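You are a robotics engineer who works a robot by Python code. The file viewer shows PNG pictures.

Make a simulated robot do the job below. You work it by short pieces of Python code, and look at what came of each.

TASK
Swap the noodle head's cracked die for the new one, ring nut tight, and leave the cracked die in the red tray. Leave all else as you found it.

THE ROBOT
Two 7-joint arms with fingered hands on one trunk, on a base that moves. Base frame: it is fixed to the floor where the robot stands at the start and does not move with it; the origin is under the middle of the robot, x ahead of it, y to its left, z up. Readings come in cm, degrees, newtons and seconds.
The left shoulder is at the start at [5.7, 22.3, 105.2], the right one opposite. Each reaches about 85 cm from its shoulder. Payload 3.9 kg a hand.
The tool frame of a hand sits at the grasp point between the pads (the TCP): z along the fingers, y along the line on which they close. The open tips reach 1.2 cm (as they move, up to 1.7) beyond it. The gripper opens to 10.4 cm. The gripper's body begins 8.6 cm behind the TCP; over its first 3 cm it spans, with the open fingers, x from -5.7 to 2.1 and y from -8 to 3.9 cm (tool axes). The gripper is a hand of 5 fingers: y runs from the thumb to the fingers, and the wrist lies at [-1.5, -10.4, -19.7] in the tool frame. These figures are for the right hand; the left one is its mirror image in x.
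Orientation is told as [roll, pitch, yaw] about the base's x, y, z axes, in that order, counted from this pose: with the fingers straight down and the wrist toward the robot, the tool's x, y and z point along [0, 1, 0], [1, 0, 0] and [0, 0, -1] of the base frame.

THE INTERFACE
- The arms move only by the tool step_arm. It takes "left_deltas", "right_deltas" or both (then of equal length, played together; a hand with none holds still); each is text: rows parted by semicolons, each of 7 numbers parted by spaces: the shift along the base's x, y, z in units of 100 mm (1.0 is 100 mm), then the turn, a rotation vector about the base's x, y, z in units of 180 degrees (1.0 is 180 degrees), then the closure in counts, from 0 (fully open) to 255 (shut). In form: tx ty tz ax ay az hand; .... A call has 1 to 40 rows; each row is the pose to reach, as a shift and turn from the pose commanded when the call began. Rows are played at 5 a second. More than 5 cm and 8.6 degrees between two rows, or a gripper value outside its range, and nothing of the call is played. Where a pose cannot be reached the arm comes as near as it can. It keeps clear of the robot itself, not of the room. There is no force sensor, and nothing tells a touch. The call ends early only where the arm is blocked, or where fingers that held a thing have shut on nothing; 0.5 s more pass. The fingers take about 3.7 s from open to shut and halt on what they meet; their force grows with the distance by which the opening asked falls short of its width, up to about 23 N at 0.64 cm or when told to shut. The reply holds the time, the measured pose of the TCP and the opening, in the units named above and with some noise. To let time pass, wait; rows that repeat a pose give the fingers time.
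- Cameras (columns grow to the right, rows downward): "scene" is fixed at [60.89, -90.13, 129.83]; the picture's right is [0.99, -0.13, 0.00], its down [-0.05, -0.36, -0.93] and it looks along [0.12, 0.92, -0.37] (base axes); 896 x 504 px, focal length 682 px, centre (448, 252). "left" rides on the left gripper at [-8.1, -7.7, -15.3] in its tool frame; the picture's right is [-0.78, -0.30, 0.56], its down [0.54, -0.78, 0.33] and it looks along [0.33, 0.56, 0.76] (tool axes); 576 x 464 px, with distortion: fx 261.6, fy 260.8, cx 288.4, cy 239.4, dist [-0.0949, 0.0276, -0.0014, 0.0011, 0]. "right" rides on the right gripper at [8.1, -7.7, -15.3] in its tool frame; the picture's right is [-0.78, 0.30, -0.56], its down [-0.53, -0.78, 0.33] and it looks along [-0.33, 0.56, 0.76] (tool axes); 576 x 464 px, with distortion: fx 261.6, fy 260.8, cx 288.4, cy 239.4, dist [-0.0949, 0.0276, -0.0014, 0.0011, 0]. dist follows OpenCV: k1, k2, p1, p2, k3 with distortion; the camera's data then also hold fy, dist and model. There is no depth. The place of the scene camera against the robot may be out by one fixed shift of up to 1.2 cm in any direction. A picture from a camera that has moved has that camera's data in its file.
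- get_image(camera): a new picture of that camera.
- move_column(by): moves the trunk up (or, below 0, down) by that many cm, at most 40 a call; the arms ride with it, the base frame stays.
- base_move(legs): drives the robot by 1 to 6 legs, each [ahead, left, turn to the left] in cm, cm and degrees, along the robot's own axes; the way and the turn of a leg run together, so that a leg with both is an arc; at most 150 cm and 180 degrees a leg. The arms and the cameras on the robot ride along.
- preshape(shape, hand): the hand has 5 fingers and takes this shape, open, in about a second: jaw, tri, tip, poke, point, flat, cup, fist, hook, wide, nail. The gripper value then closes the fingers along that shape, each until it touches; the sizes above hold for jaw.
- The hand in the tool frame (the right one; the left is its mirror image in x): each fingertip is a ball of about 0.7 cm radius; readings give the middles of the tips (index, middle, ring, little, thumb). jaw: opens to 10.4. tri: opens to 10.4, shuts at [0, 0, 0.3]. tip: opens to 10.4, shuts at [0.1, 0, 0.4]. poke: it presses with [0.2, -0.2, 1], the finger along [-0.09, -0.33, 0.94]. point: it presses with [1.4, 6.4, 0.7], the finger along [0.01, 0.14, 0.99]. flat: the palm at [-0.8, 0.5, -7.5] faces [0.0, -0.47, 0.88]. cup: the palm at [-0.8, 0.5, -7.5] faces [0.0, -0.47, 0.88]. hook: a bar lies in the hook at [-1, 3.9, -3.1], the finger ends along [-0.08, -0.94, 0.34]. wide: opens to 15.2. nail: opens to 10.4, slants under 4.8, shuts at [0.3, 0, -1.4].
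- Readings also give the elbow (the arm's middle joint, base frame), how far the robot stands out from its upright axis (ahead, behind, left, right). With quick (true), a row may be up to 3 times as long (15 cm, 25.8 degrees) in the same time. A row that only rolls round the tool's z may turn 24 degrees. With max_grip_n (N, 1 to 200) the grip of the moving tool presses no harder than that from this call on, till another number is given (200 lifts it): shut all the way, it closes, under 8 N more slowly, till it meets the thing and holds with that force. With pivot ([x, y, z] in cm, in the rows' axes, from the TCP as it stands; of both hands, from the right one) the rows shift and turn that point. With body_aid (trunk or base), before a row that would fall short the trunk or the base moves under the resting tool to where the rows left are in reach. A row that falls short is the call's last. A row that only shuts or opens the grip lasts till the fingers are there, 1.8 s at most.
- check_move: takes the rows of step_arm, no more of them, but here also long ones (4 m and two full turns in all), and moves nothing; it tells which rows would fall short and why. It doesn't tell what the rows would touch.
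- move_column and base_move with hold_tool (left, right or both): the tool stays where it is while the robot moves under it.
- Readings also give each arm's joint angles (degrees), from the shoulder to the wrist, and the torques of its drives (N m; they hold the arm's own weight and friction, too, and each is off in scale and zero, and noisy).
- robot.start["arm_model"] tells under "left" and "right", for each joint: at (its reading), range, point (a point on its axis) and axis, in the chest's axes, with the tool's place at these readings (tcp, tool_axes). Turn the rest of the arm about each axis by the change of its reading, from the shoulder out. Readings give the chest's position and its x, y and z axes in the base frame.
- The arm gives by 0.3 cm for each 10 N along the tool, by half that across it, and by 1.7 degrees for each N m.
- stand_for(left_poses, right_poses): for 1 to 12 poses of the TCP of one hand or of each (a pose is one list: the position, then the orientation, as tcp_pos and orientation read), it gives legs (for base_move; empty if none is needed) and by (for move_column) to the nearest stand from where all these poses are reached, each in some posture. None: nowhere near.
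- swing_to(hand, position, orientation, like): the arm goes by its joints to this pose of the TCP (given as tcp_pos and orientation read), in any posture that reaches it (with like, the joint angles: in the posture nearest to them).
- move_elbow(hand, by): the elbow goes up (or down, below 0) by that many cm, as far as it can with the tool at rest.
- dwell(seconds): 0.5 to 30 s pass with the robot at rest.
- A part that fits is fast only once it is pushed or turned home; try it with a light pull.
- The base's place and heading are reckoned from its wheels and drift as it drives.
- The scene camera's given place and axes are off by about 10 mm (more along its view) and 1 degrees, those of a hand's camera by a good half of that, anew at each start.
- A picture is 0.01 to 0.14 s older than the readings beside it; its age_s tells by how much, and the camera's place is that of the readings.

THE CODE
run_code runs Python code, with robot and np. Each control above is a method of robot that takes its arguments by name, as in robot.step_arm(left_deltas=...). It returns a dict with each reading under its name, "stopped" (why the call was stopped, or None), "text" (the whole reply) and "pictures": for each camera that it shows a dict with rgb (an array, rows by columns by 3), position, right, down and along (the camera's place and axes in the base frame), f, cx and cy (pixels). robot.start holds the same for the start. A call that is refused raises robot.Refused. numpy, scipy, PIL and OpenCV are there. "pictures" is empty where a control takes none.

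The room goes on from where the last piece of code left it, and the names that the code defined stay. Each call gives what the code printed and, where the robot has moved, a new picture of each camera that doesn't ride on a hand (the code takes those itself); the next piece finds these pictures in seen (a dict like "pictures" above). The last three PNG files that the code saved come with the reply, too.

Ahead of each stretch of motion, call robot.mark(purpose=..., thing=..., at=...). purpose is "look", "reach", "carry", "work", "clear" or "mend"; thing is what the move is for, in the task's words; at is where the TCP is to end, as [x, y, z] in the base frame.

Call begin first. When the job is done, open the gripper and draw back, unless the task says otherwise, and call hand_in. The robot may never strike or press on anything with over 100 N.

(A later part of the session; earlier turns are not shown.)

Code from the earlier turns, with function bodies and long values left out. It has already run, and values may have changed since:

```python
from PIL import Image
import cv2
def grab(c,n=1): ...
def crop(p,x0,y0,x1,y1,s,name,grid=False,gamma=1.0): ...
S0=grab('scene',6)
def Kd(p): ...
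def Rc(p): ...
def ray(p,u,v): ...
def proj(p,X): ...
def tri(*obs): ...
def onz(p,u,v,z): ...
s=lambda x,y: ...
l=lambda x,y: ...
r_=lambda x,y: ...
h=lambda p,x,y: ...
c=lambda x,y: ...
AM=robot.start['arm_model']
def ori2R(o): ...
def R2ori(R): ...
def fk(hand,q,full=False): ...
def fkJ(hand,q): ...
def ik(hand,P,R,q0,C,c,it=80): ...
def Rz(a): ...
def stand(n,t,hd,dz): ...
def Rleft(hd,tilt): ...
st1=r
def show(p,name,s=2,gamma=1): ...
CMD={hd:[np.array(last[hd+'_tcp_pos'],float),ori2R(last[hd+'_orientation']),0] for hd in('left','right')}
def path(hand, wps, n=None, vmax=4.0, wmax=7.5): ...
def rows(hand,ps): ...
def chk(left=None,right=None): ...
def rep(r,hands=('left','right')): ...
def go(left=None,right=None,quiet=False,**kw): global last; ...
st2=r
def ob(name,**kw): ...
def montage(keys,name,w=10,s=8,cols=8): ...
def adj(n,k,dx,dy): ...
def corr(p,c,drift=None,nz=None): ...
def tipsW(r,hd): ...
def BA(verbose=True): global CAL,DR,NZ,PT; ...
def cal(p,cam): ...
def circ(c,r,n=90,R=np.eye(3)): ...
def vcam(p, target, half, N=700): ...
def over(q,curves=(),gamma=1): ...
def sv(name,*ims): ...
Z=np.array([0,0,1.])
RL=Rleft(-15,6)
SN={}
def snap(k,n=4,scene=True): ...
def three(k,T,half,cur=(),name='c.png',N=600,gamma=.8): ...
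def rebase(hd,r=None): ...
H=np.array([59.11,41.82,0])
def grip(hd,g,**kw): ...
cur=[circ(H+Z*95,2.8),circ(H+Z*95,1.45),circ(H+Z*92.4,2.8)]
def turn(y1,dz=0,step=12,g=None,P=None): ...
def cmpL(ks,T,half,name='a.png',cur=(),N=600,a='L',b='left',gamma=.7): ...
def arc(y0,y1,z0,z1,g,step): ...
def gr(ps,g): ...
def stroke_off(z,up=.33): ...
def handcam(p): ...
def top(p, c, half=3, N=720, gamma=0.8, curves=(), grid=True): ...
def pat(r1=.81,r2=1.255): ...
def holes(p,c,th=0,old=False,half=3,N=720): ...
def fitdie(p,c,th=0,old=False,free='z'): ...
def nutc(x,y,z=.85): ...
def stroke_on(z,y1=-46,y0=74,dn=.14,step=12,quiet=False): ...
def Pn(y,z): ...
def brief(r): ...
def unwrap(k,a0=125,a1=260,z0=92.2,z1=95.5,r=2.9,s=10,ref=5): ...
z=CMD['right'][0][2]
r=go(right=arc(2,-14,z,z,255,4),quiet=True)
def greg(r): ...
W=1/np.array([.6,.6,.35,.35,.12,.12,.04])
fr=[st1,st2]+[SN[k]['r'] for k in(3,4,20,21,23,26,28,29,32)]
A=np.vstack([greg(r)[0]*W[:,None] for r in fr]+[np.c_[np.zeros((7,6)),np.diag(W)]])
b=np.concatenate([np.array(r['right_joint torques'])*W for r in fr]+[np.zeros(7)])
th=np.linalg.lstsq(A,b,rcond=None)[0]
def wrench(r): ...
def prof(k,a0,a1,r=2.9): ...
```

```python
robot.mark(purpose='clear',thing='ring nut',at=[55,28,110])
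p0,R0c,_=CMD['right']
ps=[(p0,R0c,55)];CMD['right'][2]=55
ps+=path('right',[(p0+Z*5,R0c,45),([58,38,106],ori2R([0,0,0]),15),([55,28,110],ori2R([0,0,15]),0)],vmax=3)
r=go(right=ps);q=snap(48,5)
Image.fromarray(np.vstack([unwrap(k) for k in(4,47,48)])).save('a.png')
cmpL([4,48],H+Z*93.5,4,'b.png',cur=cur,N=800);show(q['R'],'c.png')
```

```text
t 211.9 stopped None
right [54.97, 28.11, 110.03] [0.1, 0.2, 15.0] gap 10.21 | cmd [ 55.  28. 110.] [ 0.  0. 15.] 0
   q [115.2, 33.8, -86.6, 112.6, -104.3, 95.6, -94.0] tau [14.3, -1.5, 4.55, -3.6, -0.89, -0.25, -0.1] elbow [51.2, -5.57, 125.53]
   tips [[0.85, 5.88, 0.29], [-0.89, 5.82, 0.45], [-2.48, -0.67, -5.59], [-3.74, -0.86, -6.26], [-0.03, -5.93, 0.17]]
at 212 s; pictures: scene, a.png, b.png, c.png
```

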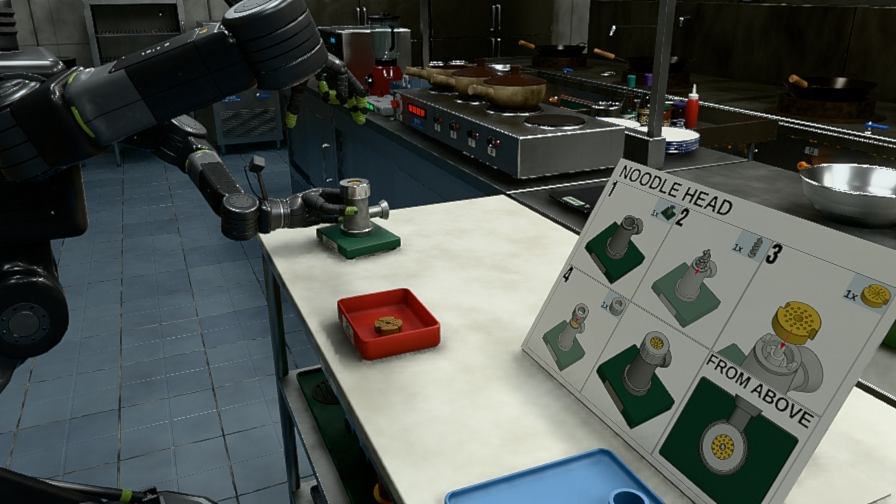

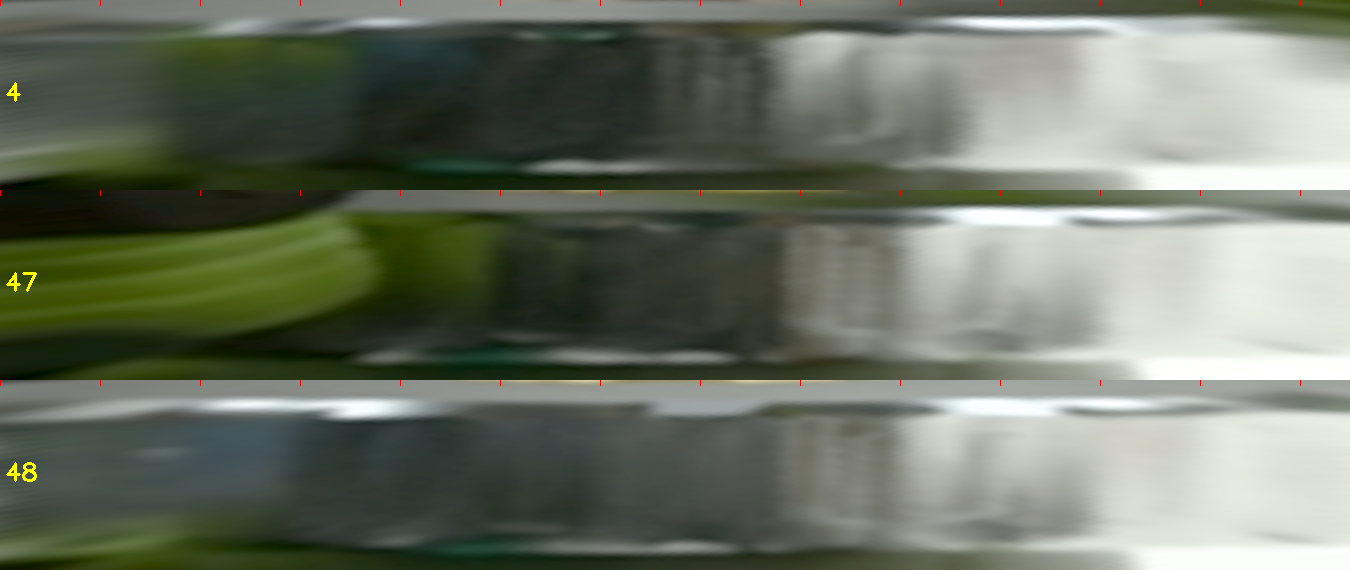

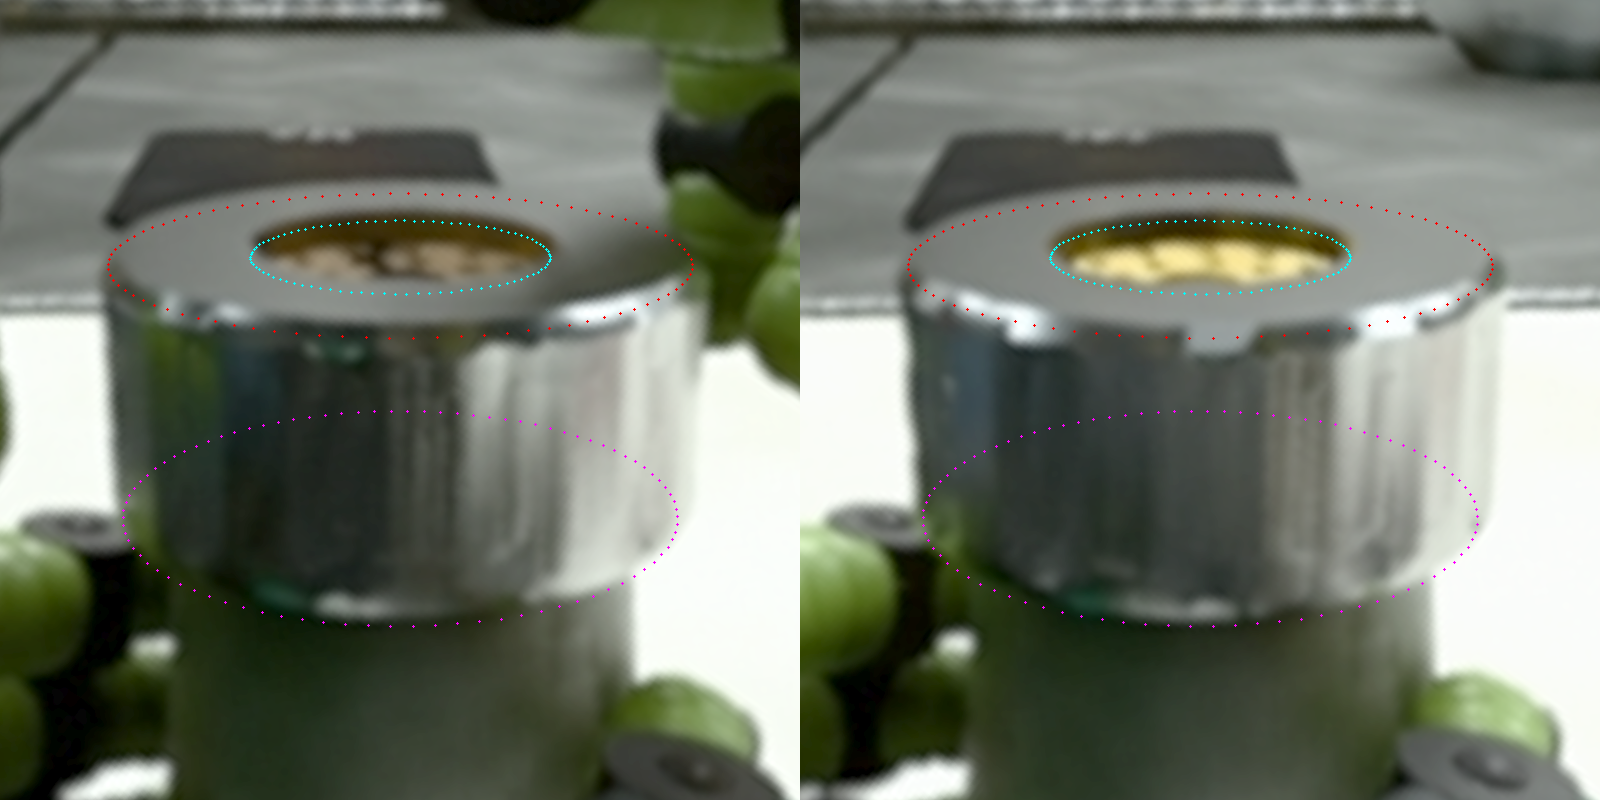

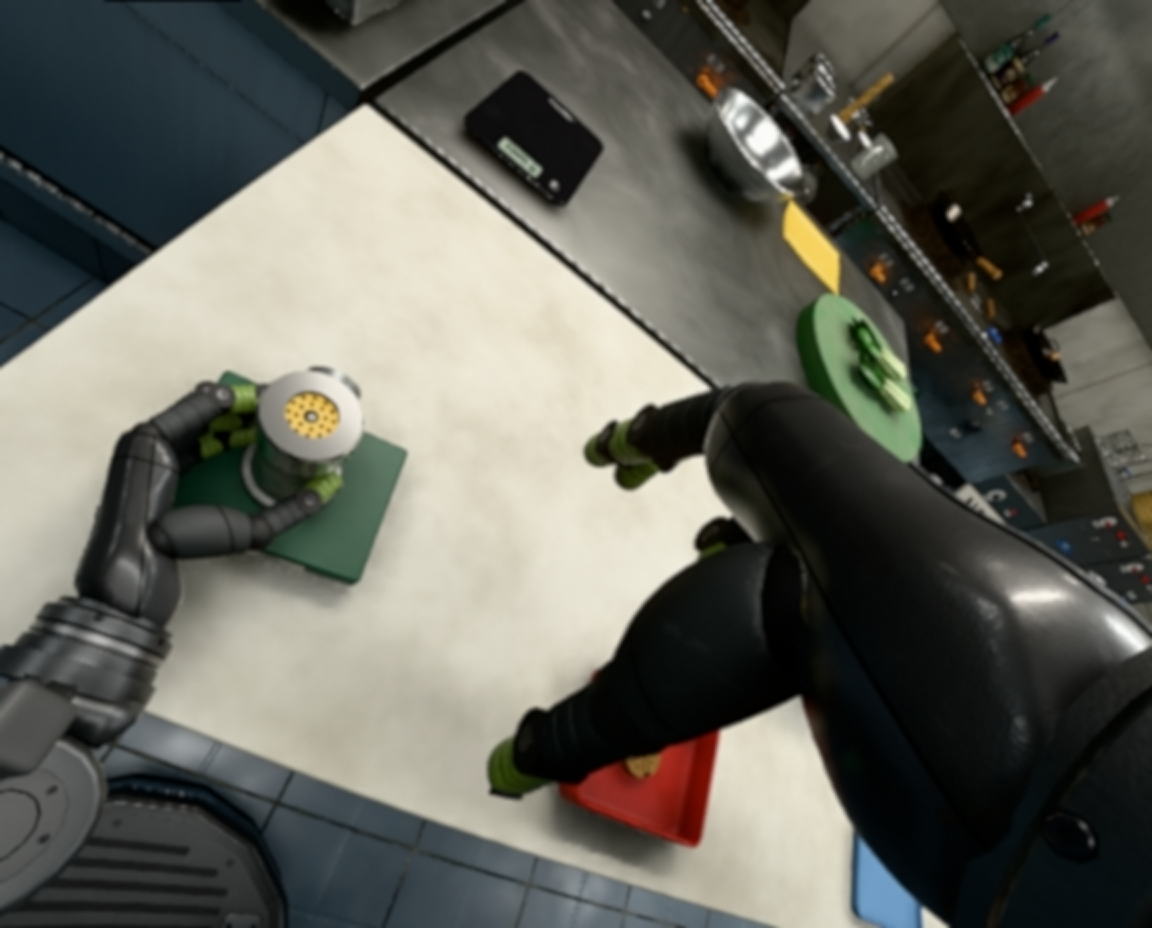

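```python
robot.mark(purpose='clear',thing='noodle head barrel',at=[45,46.5,95])
r=grip('left',0,quiet=True);print(r['left_finger_gap'])
p0=CMD['left'][0]
ps=path('left',[(p0-RL[:,2]*6+Z*.3,RL,0),([45,46.5,95],Rleft(-15,8),0)],vmax=2.5)
t=robot.check_move(left_deltas=rows('left',ps))['text'];print(t)
if t.startswith('every') and r['left_finger_gap']>7: r=go(left=ps)
q=snap(49,5);three(49,H+Z*89,9)
Image.fromarray(np.vstack([S0['rgb'][150:,220:],q['S']['rgb'][150:,220:]])).resize((1352,1416)).save('a.png')
```

```text
9.9
every row is in reach
left fingertips at the last pose, as now bent (base frame): [[47.0, 52.1, 95.6], [46.9, 52.2, 93.9], [46.4, 52.4, 92.3], [44.2, 52.7, 91.0], [43.8, 40.7, 95.0]]
t 216.9 stopped None
left [45.07, 46.59, 95.07] [-82.2, 0.3, 74.9] gap 9.9 | cmd [45.  46.5 95. ] [-82.   0.  75.] 0
   q [69.2, 46.5, -109.8, 134.2, 147.7, 91.6, 8.8] tau [7.36, 2.32, 5.11, 3.19, -1.33, 0.26, 0.03] elbow [12.03, 68.71, 104.62]
   tips [[-0.56, 5.81, 0.36], [1.03, 5.86, 0.33], [2.71, 6.06, 0.1], [4.34, 5.7, -1.99], [-0.01, -5.98, 0.21]]
at 217 s; pictures: scene, c.png, a.png
```

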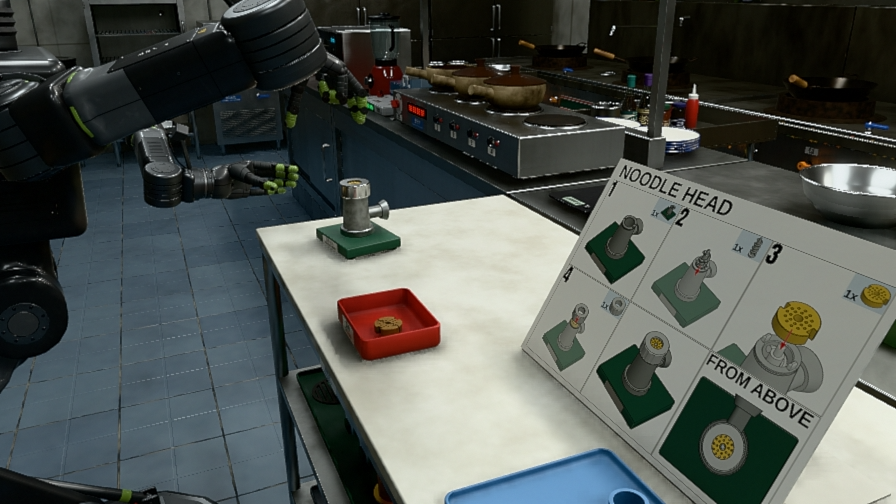

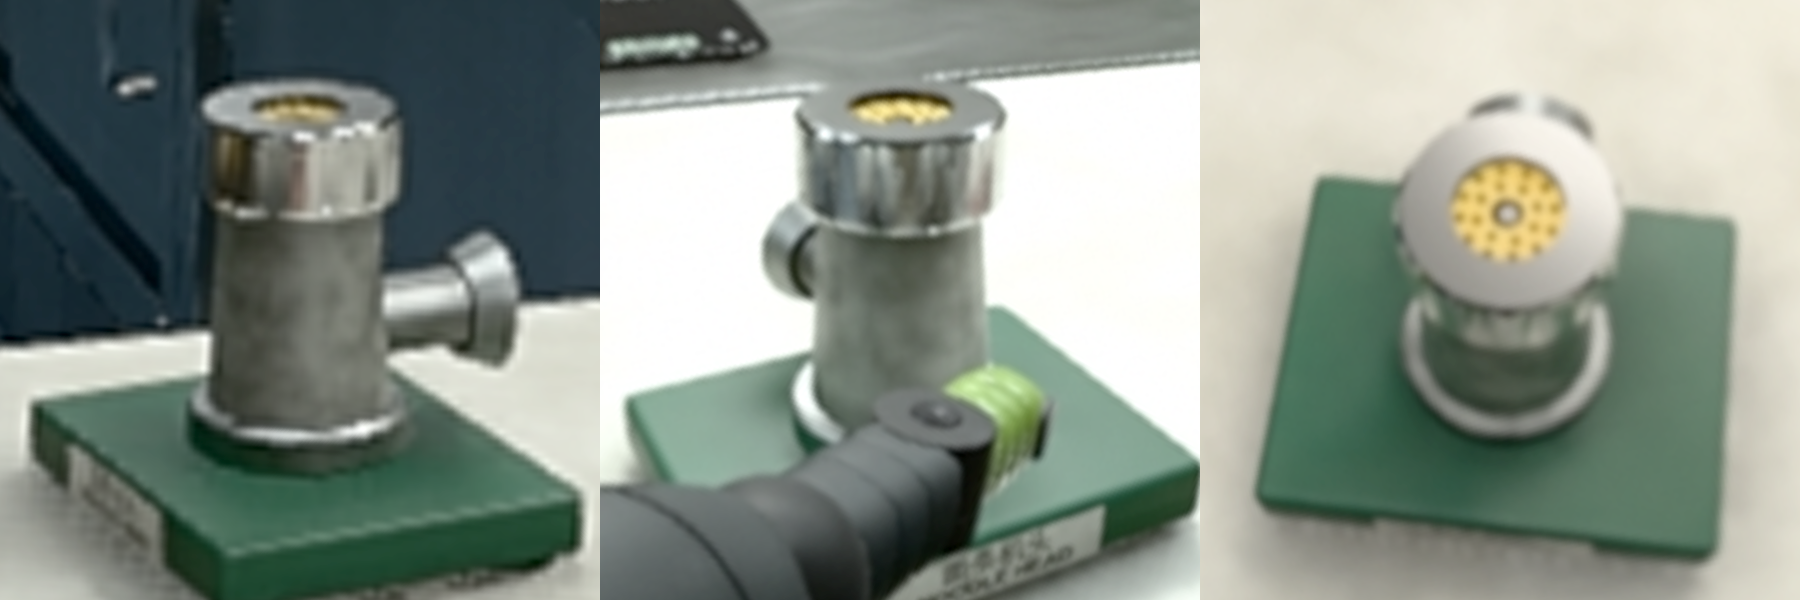

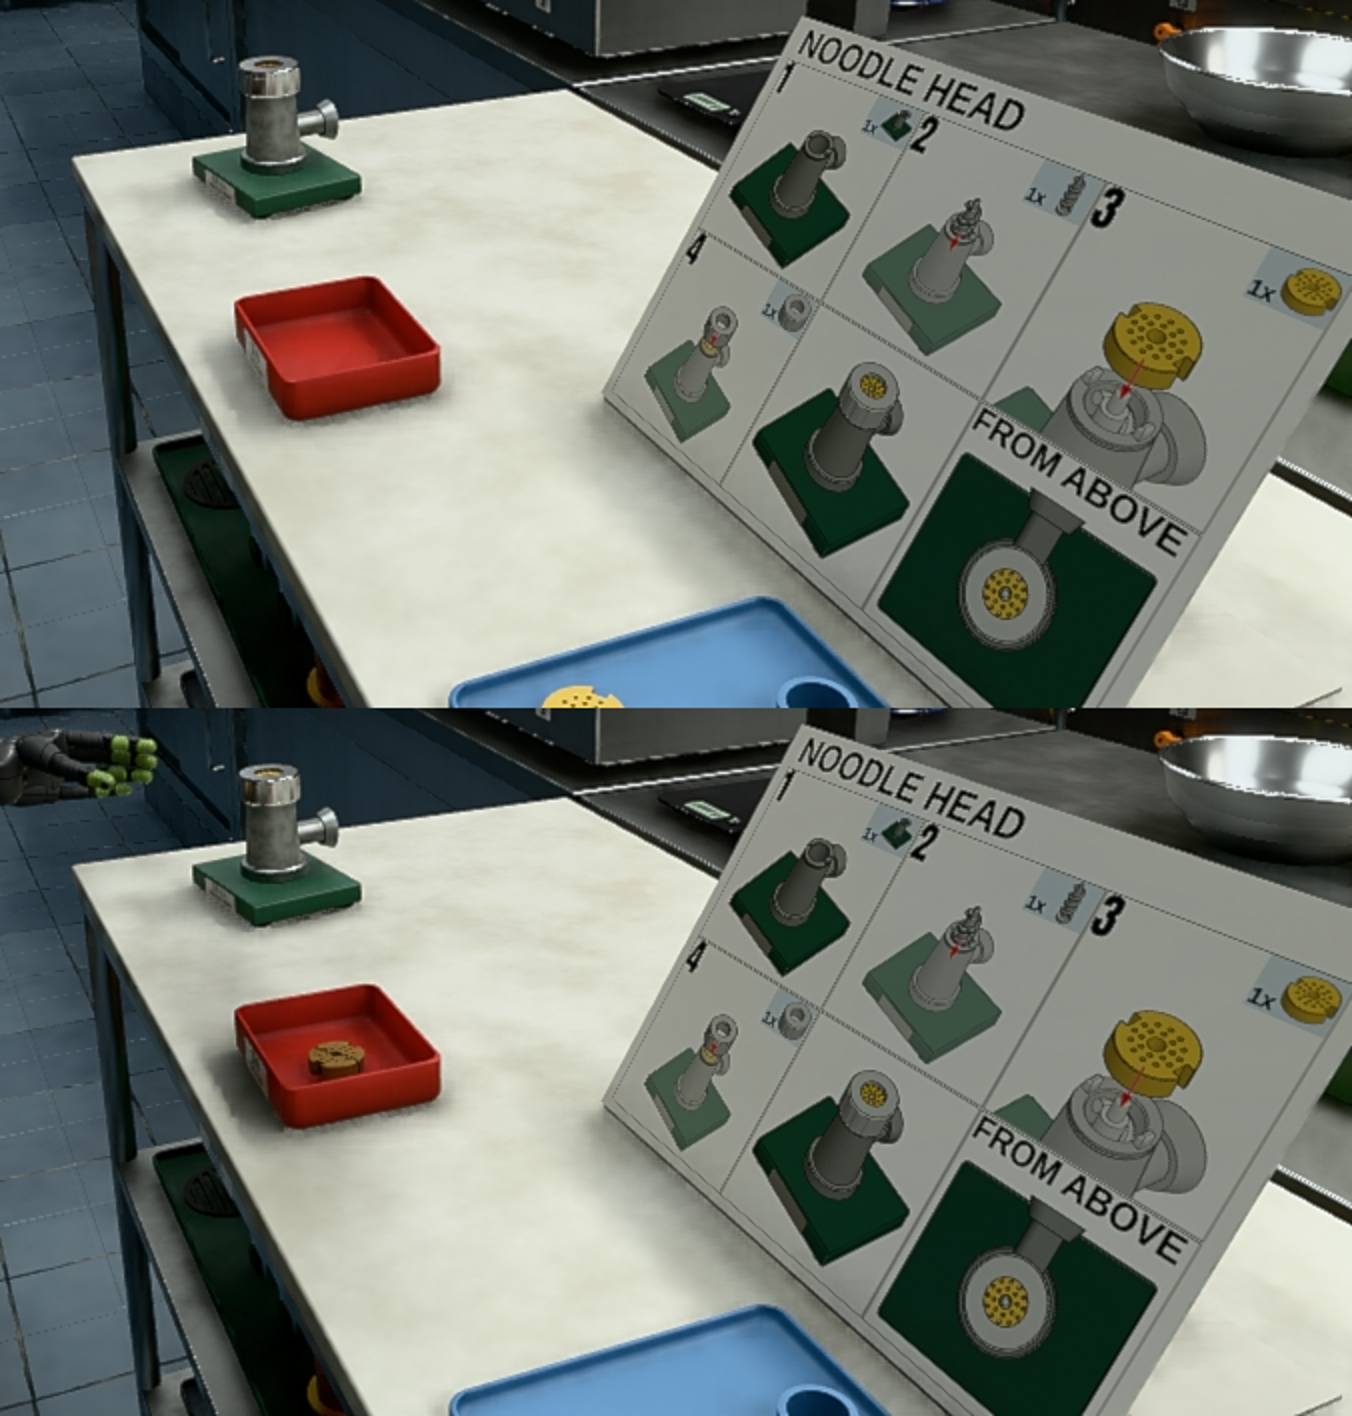

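Request:
hand_in()

```text
Handed in.
```

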